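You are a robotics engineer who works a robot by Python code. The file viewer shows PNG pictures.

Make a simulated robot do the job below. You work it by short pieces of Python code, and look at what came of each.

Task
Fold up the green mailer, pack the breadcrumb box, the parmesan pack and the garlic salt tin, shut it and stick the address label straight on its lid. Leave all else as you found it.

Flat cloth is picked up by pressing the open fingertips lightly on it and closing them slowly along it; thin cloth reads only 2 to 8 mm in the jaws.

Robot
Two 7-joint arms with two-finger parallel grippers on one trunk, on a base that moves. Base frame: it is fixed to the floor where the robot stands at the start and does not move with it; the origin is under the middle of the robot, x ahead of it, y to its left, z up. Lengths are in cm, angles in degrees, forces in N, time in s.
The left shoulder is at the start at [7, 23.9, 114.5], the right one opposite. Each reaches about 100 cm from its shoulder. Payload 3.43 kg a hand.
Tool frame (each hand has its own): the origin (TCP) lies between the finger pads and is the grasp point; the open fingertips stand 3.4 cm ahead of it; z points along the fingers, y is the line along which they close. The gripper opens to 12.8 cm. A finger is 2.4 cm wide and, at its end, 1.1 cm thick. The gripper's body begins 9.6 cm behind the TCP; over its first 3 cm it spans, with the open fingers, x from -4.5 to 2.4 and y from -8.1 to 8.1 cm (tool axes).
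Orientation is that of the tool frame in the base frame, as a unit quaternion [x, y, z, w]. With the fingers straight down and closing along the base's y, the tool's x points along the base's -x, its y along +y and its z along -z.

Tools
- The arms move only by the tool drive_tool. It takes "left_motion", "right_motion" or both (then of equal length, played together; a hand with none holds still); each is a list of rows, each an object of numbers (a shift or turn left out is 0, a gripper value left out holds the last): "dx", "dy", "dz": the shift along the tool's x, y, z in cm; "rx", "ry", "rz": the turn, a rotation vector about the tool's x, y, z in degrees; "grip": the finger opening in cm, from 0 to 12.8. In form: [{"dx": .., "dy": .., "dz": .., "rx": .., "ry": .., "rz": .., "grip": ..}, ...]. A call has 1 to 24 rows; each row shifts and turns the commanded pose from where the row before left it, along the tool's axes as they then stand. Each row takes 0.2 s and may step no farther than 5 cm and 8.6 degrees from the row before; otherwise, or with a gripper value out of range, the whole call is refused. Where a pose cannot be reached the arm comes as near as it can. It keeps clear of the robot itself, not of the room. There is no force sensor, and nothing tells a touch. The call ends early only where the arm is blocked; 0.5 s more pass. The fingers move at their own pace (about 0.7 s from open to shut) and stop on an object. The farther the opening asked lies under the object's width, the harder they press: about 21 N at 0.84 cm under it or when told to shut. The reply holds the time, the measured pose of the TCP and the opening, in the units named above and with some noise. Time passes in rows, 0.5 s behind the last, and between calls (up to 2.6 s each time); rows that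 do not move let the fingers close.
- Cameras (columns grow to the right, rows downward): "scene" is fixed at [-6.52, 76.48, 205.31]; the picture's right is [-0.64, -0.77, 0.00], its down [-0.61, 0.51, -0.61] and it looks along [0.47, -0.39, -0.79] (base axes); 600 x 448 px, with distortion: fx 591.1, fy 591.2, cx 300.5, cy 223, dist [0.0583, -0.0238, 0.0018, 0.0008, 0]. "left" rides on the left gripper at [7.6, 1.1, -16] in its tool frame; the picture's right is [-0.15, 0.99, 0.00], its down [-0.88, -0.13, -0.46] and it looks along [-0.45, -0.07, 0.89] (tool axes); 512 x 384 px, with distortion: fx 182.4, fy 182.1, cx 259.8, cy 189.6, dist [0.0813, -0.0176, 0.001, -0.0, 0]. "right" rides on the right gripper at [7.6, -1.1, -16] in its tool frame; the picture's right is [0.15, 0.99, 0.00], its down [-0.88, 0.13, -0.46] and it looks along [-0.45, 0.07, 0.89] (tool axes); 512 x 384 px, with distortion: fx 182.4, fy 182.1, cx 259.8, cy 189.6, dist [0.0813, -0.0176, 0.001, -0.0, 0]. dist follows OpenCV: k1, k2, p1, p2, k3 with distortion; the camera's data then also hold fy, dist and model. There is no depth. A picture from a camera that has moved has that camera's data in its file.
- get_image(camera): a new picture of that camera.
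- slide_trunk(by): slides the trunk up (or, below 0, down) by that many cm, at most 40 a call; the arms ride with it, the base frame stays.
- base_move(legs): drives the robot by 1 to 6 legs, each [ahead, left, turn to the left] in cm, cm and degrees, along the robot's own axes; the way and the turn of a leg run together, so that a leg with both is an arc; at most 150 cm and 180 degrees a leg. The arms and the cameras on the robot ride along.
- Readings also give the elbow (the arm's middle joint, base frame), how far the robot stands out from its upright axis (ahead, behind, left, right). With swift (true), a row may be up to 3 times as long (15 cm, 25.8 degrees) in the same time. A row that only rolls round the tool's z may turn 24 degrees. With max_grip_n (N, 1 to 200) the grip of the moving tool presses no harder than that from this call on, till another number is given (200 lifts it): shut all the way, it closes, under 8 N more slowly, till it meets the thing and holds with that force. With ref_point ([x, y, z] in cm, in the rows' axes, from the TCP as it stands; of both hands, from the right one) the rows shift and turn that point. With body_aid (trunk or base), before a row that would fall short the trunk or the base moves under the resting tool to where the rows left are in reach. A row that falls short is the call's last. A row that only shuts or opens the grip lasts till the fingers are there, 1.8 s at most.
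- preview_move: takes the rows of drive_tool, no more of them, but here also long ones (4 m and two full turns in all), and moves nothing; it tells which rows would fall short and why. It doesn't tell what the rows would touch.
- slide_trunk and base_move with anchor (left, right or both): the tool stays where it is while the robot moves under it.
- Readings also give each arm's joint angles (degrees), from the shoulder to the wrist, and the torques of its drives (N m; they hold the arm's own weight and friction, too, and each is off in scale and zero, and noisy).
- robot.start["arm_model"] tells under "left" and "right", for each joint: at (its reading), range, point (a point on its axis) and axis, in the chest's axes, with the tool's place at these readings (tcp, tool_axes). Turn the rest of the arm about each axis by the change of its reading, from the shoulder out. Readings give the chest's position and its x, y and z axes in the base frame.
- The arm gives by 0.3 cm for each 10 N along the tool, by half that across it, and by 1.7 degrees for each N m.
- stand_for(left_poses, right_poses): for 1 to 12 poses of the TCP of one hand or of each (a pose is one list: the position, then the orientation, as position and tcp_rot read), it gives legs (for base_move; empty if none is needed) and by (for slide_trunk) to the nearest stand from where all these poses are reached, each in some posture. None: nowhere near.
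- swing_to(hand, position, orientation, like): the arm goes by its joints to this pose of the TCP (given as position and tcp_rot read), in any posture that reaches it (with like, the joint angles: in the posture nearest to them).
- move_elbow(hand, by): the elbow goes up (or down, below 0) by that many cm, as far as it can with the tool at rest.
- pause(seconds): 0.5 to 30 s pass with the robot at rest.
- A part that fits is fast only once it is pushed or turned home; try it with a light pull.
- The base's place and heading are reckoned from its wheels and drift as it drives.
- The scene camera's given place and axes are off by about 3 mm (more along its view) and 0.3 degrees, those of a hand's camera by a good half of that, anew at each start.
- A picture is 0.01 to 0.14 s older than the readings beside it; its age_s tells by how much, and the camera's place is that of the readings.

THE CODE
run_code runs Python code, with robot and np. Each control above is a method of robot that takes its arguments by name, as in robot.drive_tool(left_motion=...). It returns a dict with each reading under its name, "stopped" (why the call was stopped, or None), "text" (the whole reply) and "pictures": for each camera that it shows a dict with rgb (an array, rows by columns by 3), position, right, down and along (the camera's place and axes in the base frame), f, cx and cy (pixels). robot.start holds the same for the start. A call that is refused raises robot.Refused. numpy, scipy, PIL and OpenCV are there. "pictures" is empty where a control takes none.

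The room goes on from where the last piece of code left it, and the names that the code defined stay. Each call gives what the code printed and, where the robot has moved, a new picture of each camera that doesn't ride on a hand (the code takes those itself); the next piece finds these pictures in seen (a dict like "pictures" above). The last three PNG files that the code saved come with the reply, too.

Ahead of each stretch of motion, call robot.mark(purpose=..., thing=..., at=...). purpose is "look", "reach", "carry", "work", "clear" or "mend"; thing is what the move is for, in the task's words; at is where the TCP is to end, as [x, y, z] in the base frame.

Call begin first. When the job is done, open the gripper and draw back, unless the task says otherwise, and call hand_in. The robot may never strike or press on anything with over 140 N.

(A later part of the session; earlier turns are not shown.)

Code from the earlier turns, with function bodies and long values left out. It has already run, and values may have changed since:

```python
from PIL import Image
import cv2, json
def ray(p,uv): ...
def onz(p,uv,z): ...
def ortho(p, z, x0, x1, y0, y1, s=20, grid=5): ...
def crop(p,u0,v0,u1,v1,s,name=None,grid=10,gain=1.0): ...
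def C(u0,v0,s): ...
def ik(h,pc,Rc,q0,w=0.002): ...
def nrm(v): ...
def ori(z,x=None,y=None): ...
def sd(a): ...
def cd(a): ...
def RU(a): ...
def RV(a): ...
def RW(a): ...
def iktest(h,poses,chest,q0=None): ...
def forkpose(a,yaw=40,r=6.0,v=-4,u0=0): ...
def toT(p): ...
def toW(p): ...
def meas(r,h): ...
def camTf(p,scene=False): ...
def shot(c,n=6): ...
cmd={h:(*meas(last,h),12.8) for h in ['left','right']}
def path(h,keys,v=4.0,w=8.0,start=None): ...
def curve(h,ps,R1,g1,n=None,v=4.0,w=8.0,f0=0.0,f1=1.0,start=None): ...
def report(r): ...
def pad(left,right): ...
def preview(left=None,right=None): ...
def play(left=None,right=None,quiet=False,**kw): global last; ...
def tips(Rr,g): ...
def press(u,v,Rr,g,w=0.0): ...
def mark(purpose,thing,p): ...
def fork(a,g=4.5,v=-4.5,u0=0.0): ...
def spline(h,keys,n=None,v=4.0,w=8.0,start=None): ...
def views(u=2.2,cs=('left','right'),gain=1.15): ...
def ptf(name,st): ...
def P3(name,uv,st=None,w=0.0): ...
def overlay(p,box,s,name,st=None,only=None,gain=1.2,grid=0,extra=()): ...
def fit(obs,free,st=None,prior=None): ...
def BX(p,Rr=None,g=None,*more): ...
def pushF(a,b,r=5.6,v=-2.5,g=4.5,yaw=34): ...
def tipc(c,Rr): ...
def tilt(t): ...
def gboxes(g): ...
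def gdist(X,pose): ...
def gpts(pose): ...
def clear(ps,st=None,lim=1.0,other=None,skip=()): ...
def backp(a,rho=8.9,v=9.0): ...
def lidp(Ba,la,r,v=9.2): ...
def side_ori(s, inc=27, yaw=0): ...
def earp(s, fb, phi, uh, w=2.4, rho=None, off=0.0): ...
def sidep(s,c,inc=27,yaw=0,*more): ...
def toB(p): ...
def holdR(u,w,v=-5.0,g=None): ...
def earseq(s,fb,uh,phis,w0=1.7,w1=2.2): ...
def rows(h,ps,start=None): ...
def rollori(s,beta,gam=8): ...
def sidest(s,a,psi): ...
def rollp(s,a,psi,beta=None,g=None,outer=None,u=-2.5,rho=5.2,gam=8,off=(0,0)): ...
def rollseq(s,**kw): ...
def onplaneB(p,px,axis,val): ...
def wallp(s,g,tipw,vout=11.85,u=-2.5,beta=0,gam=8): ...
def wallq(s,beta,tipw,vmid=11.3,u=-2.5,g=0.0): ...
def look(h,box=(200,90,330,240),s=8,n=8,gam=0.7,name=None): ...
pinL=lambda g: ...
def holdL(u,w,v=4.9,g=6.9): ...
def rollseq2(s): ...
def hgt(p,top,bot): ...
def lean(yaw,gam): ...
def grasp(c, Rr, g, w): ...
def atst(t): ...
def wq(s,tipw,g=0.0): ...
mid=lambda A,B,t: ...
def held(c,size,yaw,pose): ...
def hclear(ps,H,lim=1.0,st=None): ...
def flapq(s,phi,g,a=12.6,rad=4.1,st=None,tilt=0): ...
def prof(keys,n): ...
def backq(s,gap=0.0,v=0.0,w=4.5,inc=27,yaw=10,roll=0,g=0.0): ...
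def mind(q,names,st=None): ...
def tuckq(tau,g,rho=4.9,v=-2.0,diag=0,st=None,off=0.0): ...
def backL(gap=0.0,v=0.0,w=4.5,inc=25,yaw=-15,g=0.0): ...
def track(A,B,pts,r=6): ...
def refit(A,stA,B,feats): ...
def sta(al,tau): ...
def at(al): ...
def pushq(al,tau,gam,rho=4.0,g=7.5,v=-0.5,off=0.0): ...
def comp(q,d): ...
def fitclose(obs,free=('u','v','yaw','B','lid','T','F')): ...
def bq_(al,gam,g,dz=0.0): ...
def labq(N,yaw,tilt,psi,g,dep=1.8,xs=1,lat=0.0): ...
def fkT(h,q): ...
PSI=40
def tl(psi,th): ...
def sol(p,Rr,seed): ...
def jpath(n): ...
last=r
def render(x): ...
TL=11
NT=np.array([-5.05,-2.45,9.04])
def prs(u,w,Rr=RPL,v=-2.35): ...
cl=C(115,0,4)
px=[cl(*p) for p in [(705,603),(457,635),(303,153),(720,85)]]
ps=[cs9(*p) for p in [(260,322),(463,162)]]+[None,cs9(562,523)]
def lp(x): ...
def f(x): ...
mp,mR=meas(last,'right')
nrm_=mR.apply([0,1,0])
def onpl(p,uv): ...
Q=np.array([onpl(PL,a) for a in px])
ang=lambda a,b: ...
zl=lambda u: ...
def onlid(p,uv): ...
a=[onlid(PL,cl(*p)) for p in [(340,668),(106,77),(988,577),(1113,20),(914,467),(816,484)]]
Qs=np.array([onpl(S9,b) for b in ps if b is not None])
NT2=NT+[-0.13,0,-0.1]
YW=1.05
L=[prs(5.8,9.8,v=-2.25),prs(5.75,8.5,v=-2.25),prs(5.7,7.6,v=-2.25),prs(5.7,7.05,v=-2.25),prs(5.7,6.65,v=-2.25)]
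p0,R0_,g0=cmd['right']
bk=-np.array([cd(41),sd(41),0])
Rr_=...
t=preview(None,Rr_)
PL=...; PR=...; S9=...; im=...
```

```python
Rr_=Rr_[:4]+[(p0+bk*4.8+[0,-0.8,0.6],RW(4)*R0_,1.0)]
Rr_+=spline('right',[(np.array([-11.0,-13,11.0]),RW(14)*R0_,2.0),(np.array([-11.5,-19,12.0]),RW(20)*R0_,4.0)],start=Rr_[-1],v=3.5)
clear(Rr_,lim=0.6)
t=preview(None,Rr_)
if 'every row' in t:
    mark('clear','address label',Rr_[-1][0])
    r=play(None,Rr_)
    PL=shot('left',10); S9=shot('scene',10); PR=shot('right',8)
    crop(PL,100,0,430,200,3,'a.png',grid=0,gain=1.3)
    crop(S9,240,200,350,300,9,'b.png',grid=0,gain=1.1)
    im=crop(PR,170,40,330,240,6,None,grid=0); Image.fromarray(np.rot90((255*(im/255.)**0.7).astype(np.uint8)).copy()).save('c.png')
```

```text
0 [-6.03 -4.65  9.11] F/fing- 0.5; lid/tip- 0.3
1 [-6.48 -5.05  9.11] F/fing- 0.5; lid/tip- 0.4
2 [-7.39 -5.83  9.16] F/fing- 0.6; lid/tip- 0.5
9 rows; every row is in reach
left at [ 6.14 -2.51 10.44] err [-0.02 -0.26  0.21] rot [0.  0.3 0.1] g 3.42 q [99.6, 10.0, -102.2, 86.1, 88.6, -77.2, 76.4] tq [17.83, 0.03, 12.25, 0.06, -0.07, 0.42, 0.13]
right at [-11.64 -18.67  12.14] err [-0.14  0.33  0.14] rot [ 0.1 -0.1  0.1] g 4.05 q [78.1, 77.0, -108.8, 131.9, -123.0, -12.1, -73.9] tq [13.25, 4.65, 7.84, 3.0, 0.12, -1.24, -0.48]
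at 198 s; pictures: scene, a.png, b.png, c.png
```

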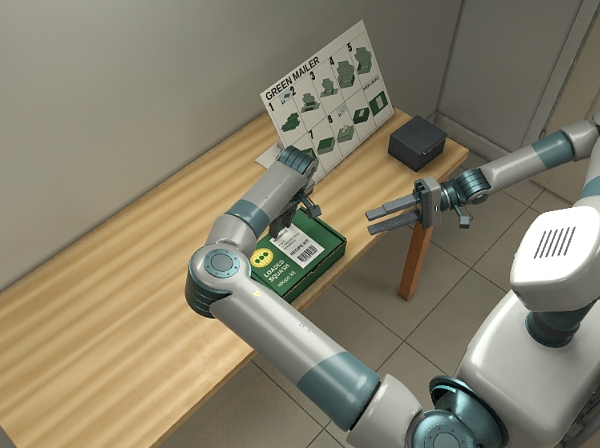

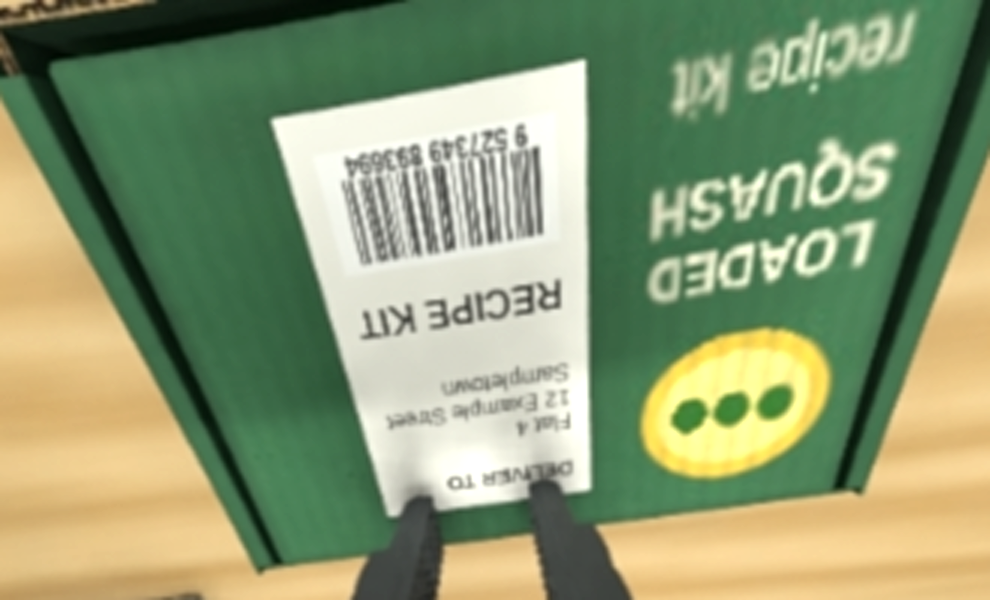

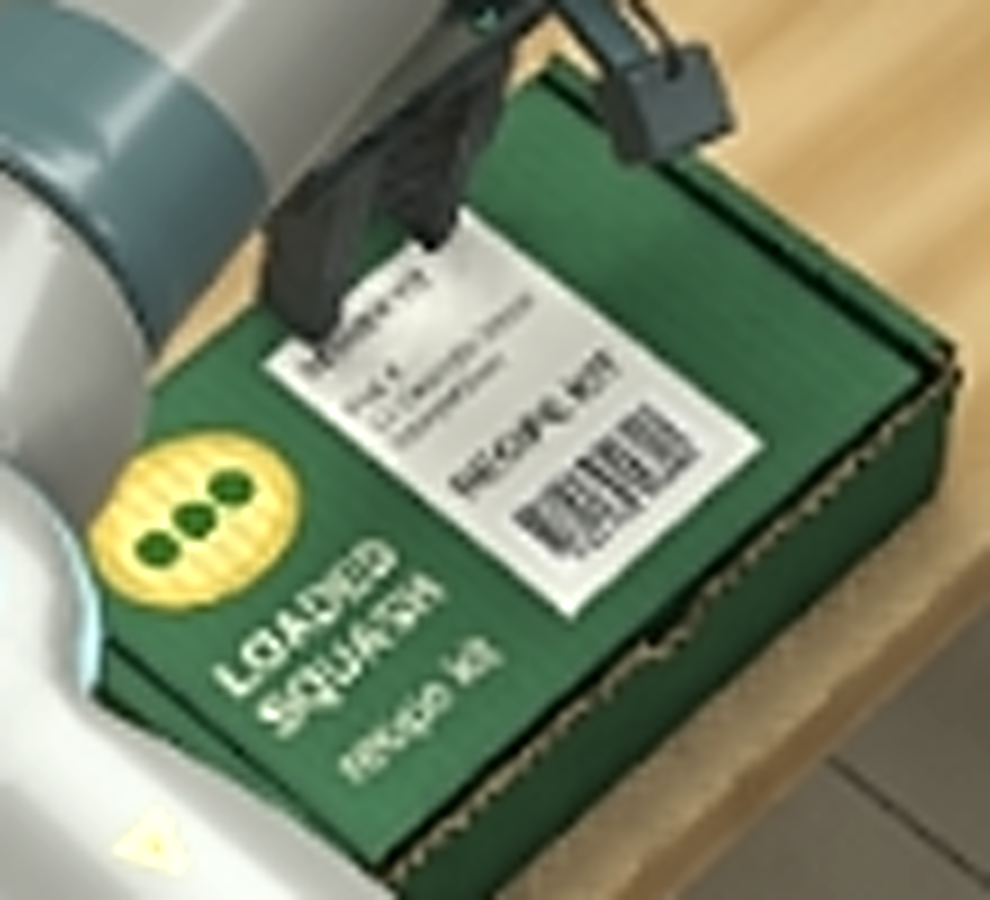

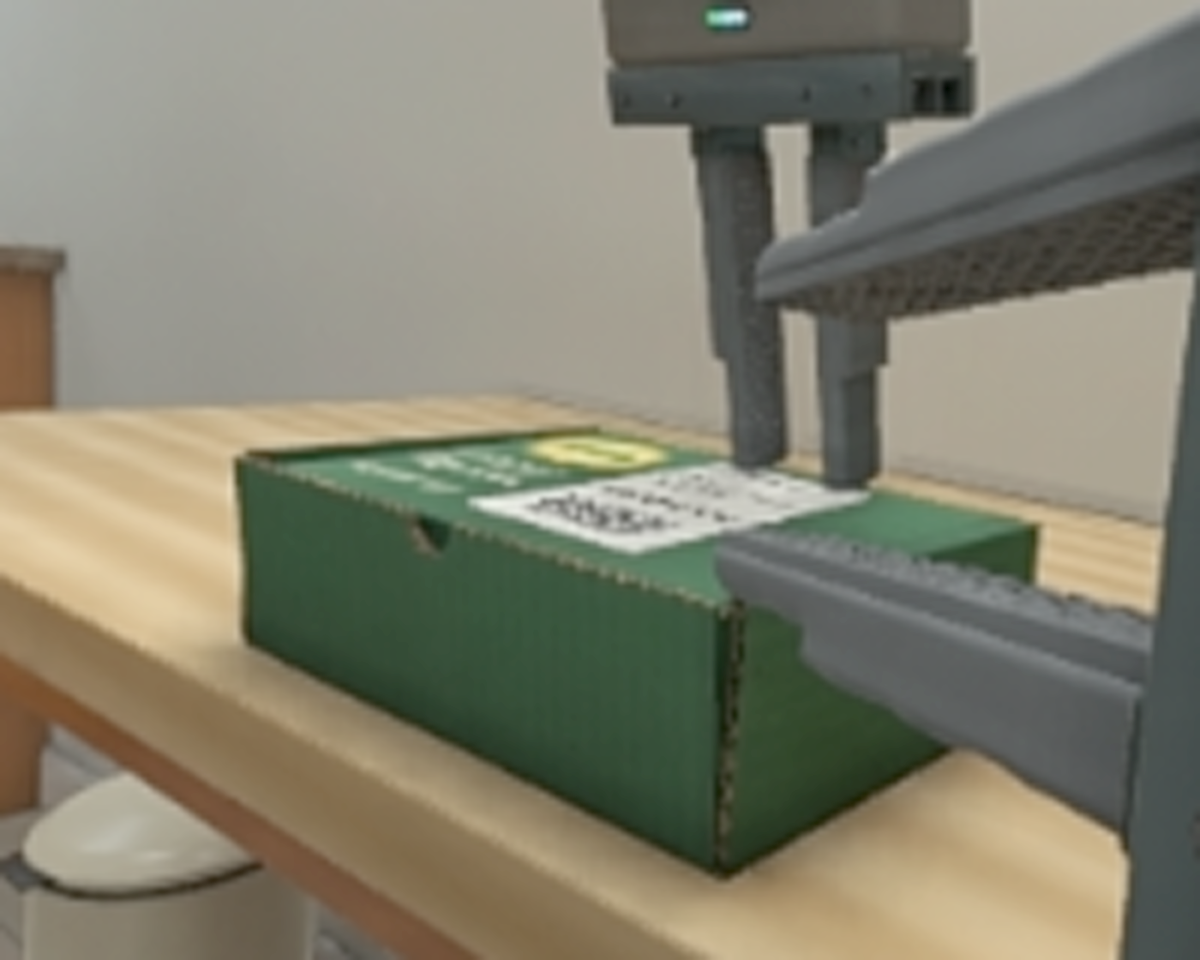

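```python
def prg(u,w,g,gam=12,v=-2.2): Rr=lean(0,gam); return (press(u,v,Rr,g,w),Rr,g)
L=[prg(5.7,6.3,3.4,v=-2.25)]*4+[prg(5.6,7.2,3.4),prg(3.6,8.0,2.2,9),prg(1.0,7.9,0.8,6),prg(0.2,7.2,0.8,4),prg(0.2,6.6,0.8,4)]+[prg(0.2,6.2,0.8,4)]*3
mark('work','address label',L[-1][0])
r=play(L,None)
PL=shot('left',6); PR=shot('right',6)
crop(PL,80,0,450,260,3,'a.png',grid=0,gain=1.3)
im=crop(PR,170,40,330,240,6,None,grid=0); Image.fromarray(np.rot90((255*(im/255.)**0.7).astype(np.uint8)).copy()).save('c.png')
```

```text
left at [ 1.04 -2.23 10.03] err [-0.12 -0.03  0.35] rot [0.4 0.1 0.1] g 0.78 q [98.5, 11.2, -99.9, 89.8, 94.5, -81.2, 77.8] tq [17.02, -0.23, 11.5, 0.47, 0.07, 0.33, 0.15]
right at [-11.68 -18.7   12.15] err [-0.18  0.3   0.15] rot [ 0.1 -0.1  0.1] g 4.05 q [78.1, 77.0, -108.9, 131.9, -123.0, -12.1, -73.9] tq [13.46, 3.01, 7.67, 2.21, 0.1, -1.37, -0.41]
at 201 s; pictures: scene, a.png, c.png
```

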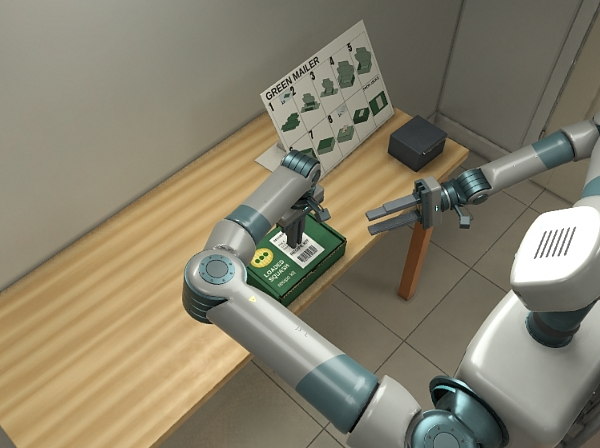

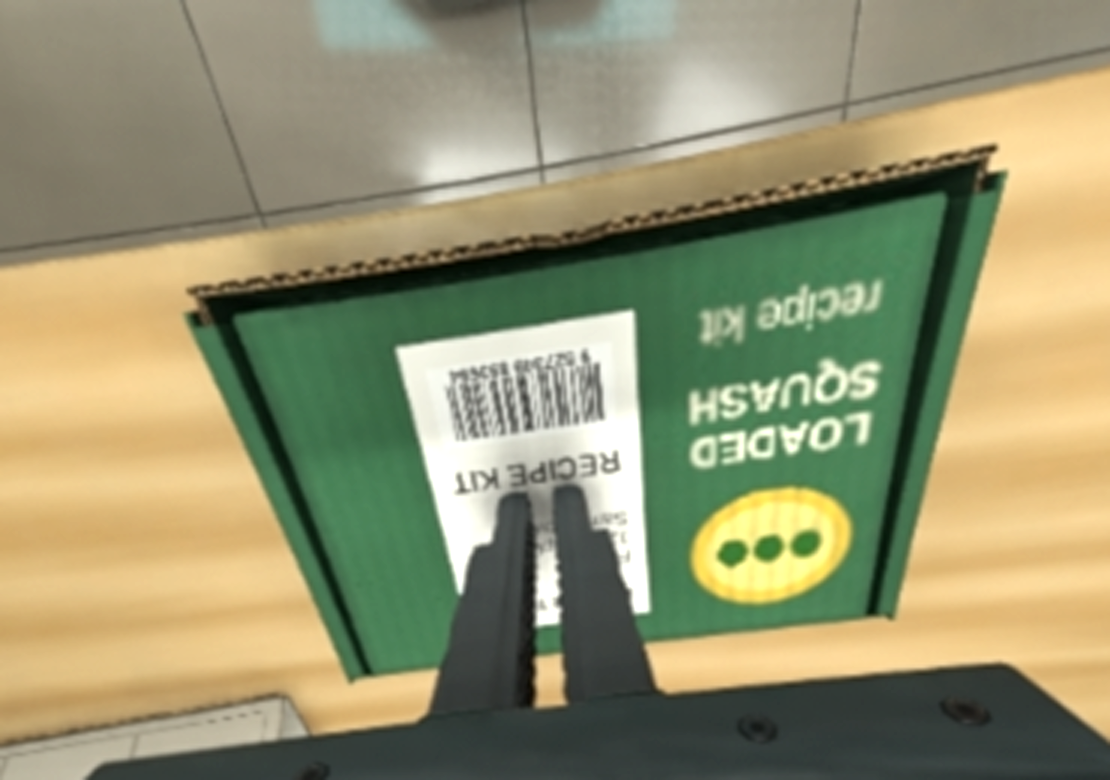

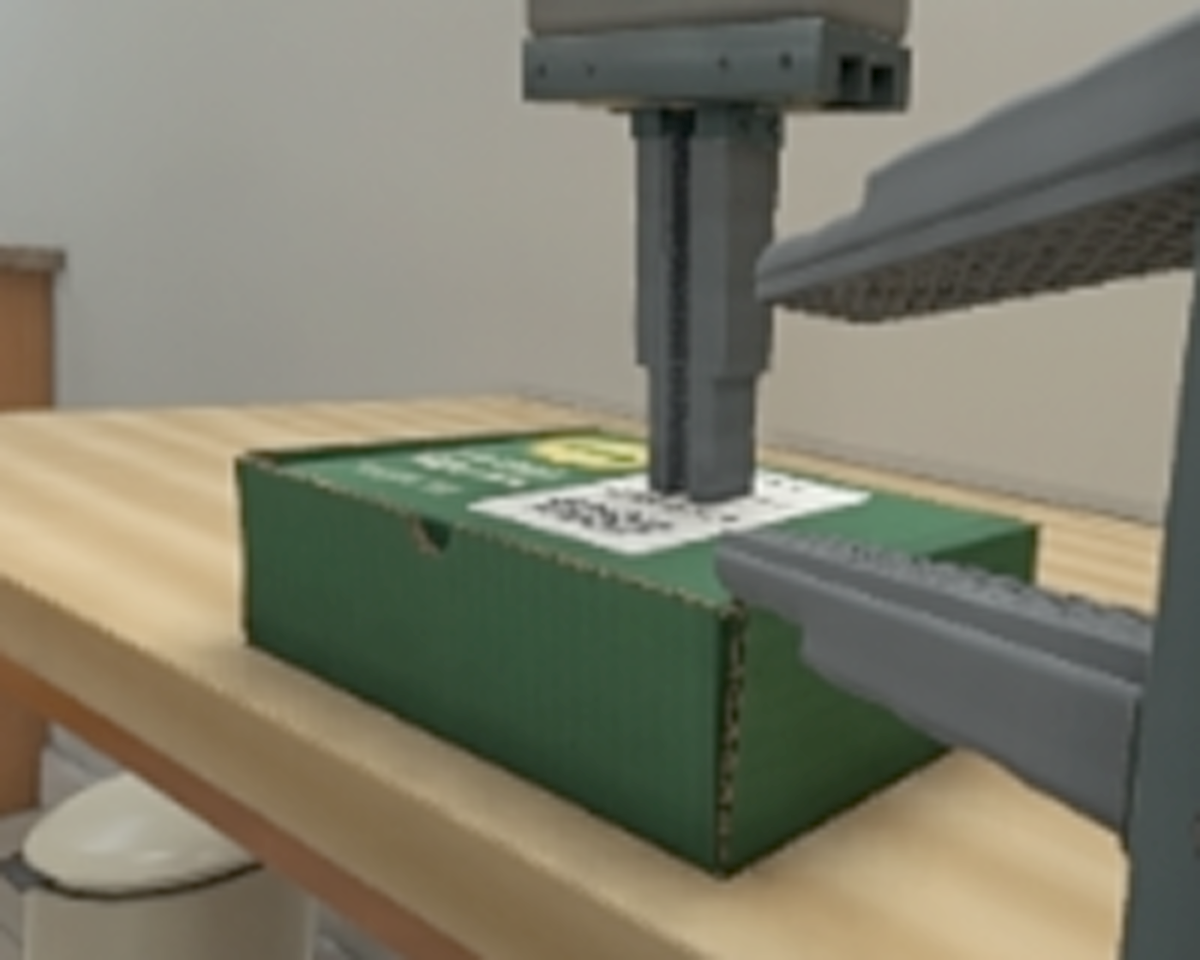

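```python
L=[prg(0.2,7.1,0.8,4),prg(-1.5,7.8,2.2,4),prg(-3.8,7.6,3.4,4),prg(-4.3,6.9,3.4,4),prg(-4.3,6.35,3.4,4)]+[prg(-4.3,5.95,3.4,4)]*4
mark('work','address label',L[-1][0])
r=play(L,None)
PR1=shot('right',6)
p0,R0_,g0=cmd['left']
L=[(p0+[0,0,1.2],R0_,3.4)]
L+=spline('left',[(p0+[-0.5,1.0,5.5],R0_,5.0),(np.array([-8.0,16,20.0]),lean(-15,15),8.0),(np.array([-12.0,27,21.0]),lean(-25,22),9.0)],start=L[-1])
p1,R1_,g1=cmd['right']
Rr_=path('right',[(p1+[-1.0,-7,4.5],RW(3)*R1_,9.0,1.5)])
clear(L[2:],lim=1.5)
t=preview(L,Rr_)
if 'every row' in t:
    mark('clear','green mailer',L[-1][0])
    r=play(L,Rr_)
    S10=shot('scene',14); PL=shot('left',8); PR=shot('right',8)
    crop(S10,220,195,360,320,7,'a.png',grid=0,gain=1.3)
    im=ortho(S10,6.6,-10,11,-15,14,s=36,grid=5); Image.fromarray(np.clip(im*1.2,0,255).astype(np.uint8)).save('b.png')
    im=crop(PR,150,20,330,240,5,None,grid=0); Image.fromarray(np.rot90((255*(im/255.)**0.7).astype(np.uint8)).copy()).save('c.png')
```

```text
left at [-3.49 -2.37  9.89] err [-0.15 -0.17  0.46] rot [-0.  -0.2  0.2] g 3.42 q [99.3, 12.5, -100.2, 99.2, 93.4, -80.1, 86.0] tq [13.92, -2.3, 8.16, 0.17, 0.58, 0.31, 0.1]
right at [-11.68 -18.69  12.13] err [-0.18  0.31  0.13] rot [ 0.1 -0.1  0.1] g 4.05 q [75.6, 77.1, -106.3, 131.7, -124.8, -11.8, -72.4] tq [14.0, 4.24, 7.68, 2.81, 0.12, -1.23, -0.41]
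10 rows; every row is in reach
left at [-11.82  26.88  21.06] err [ 0.18 -0.12  0.06] rot [0.1 0.  0.2] g 9.01 q [109.7, 64.2, -93.1, 136.4, 90.0, -79.0, 48.7] tq [10.29, -5.62, 11.92, -0.92, -0.27, 0.39, 0.11]
right at [-12.53 -25.73  16.62] err [-0.03  0.27  0.12] rot [0.3 0.4 0.1] g 9.0 q [118.2, 85.4, -143.1, 127.5, -164.6, -23.8, -27.5] tq [12.03, -8.84, 8.04, 1.08, 0.44, -0.88, -0.39]
at 206 s; pictures: scene, a.png, b.png, c.png
```

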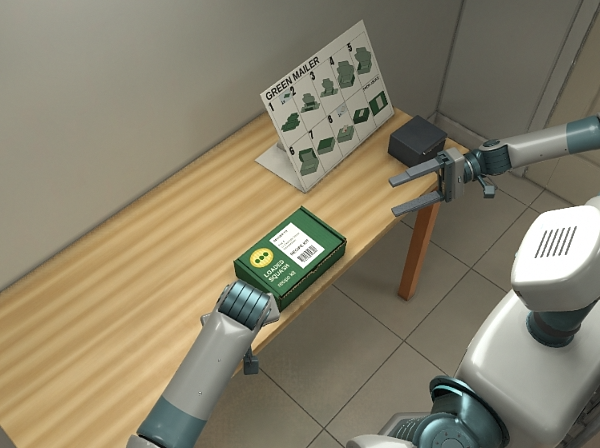

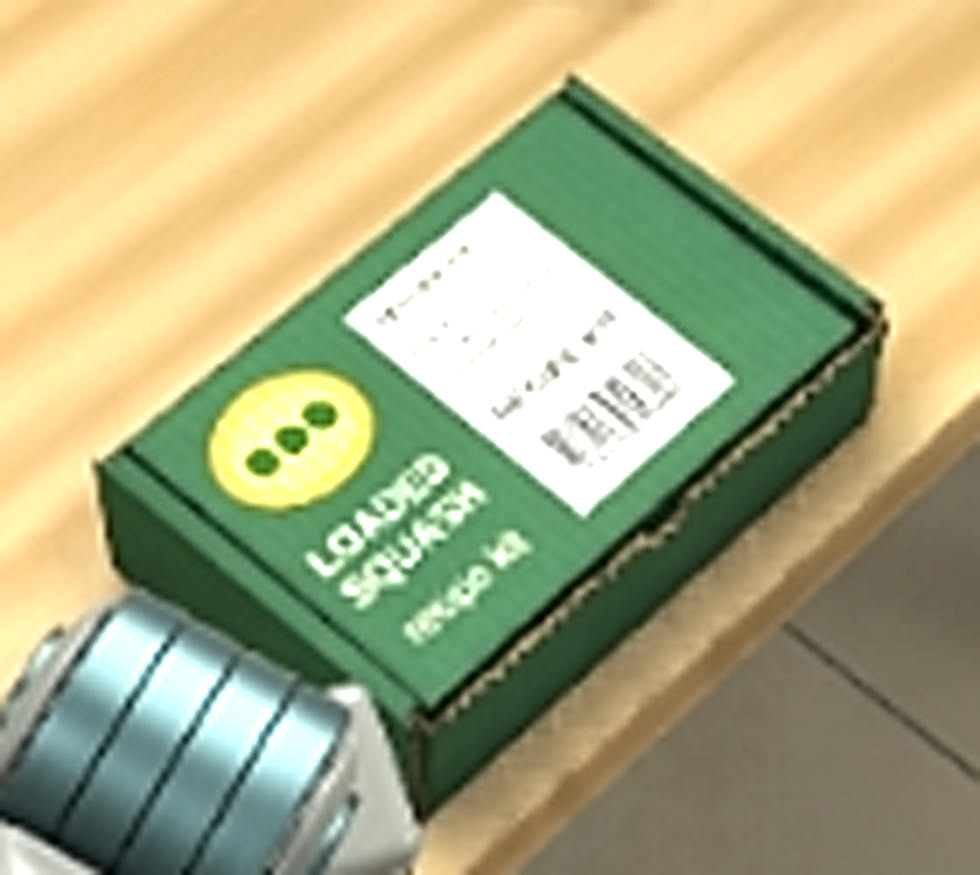

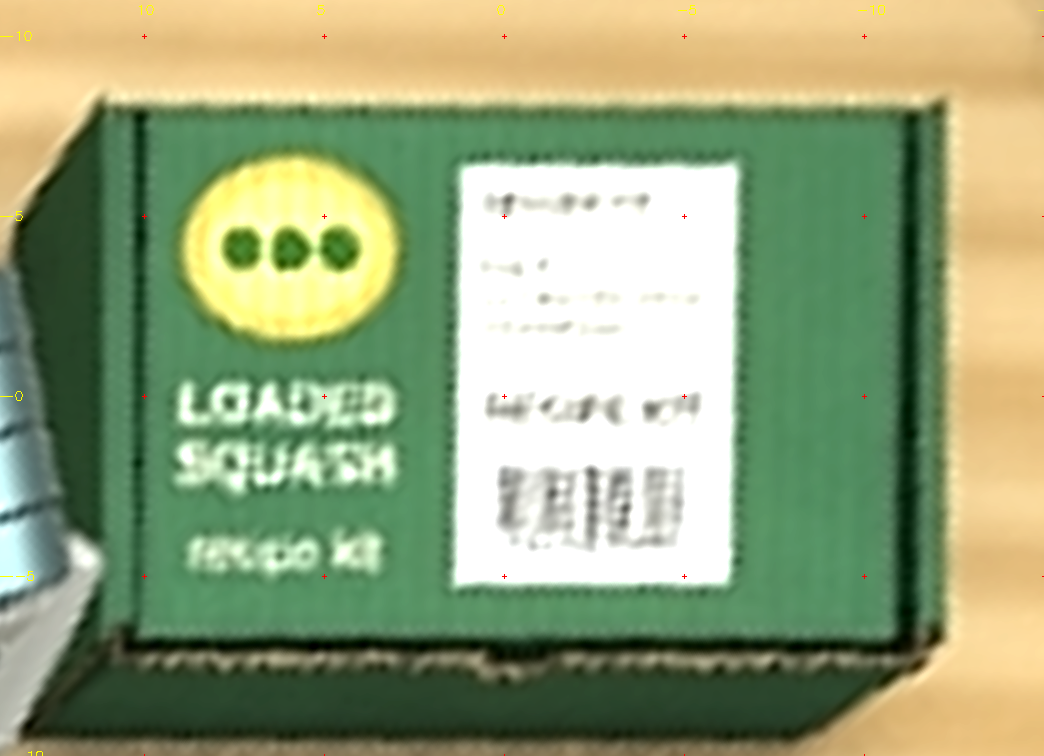

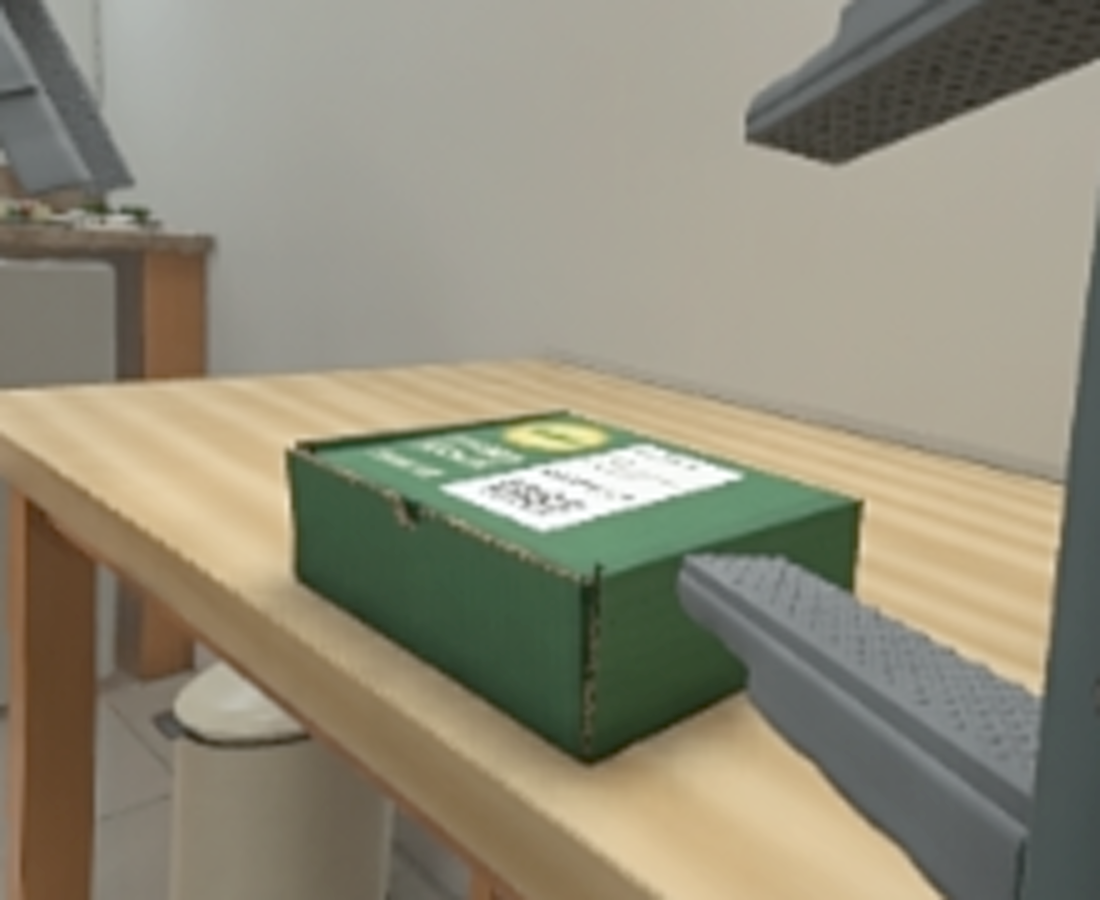

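```python
S0=robot.start['pictures']['scene']
print([(d.round(2).tolist(),round(s,2)) for d,s in track(S0,S10,[(305,188),(260,95),(362,22),(257,160),(390,150),(391,136)])])
c7=C(220,195,7); Q=np.array([onlid(S10,c7(*p)) for p in [(342,318),(497,189),(737,380),(585,519)]])
Bq=np.array([onz(S10,c7(*p),6.8) for p in [(97,463),(572,75),(886,303),(415,712)]])
print('label',ang(Q[0],Q[3]),ang(Q[1],Q[2]),ang(Q[0],Q[1])-90,ang(Q[3],Q[2])-90,'centre',Q.mean(0)); print('box',ang(Bq[0],Bq[3]),ang(Bq[1],Bq[2]),ang(Bq[0],Bq[1])-90,'centre',Bq.mean(0))
Image.fromarray(np.hstack([S0['rgb'],S10['rgb']])).save('a.png')
Image.fromarray(cv2.resize(PL['rgb'],None,fx=2.2,fy=2.2,interpolation=cv2.INTER_CUBIC)).save('b.png')
```

```text
[([5.0, 0.0], 0.56), ([0.0, 0.0], 0.99), ([0.0, 0.0], 1.0), ([0.0, 0.0], 1.0), ([0.0, 0.0], 0.99), ([0.0, 0.0], 1.0)]
label -0.59 -0.75 0.23999999999999488 0.7999999999999972 centre [ 0.51 -2.51  6.7 ]
box 2.01 0.31 -0.010000000000005116 centre [ 0.64 -0.58  6.8 ]
at 206 s; pictures: a.png, b.png
```

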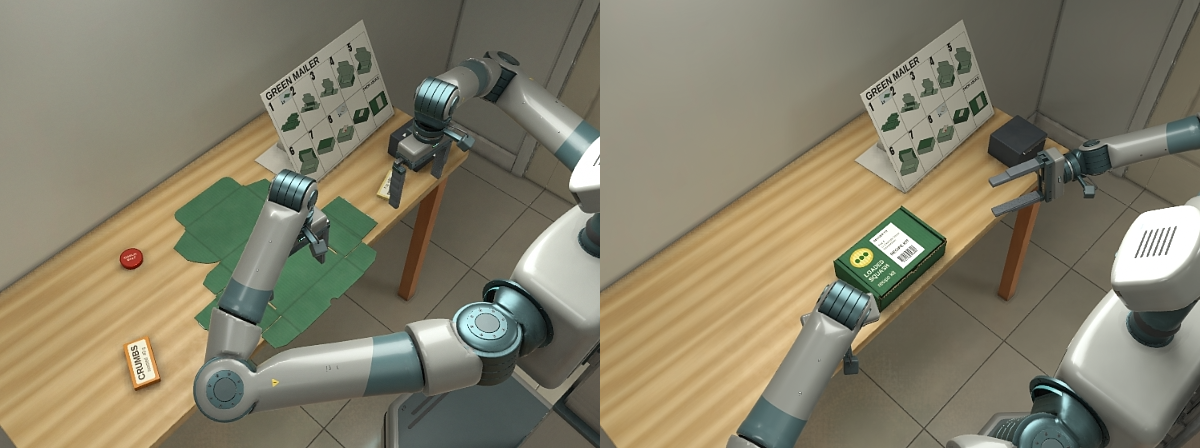

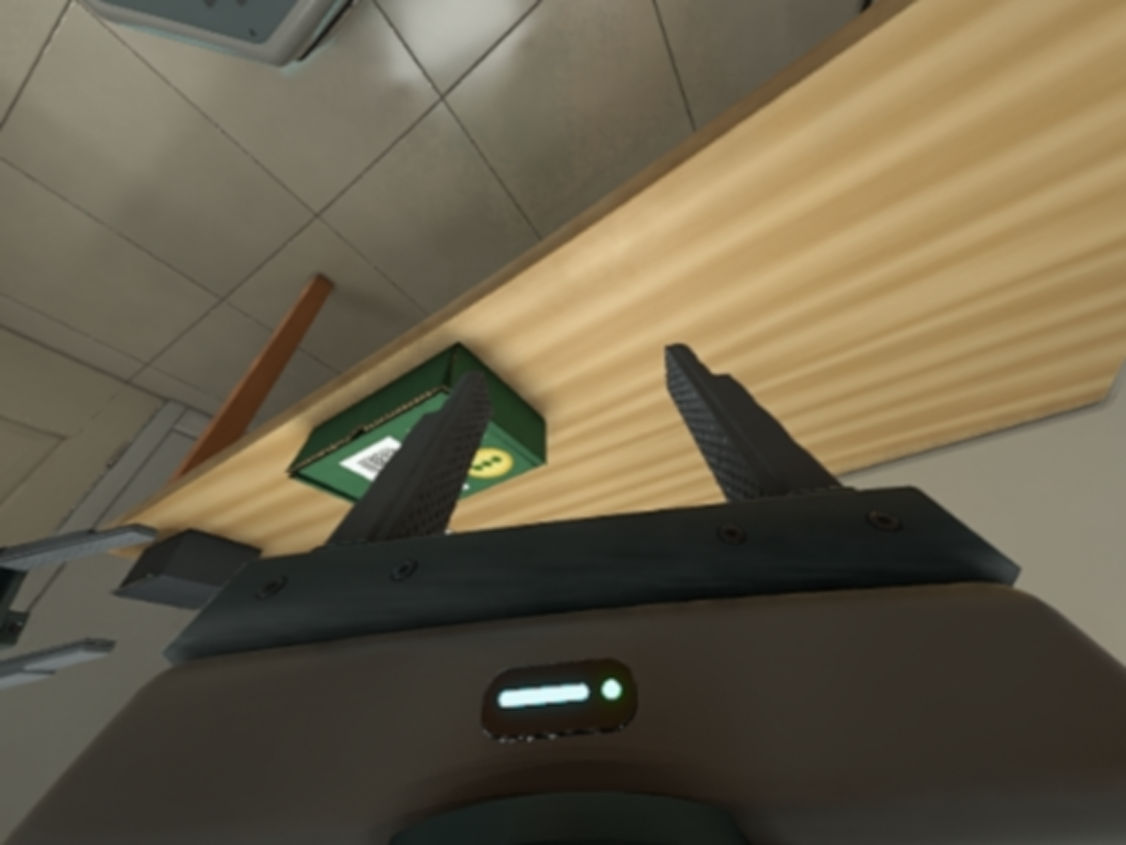

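Request:
hand_in()

```text
Handed in.
```

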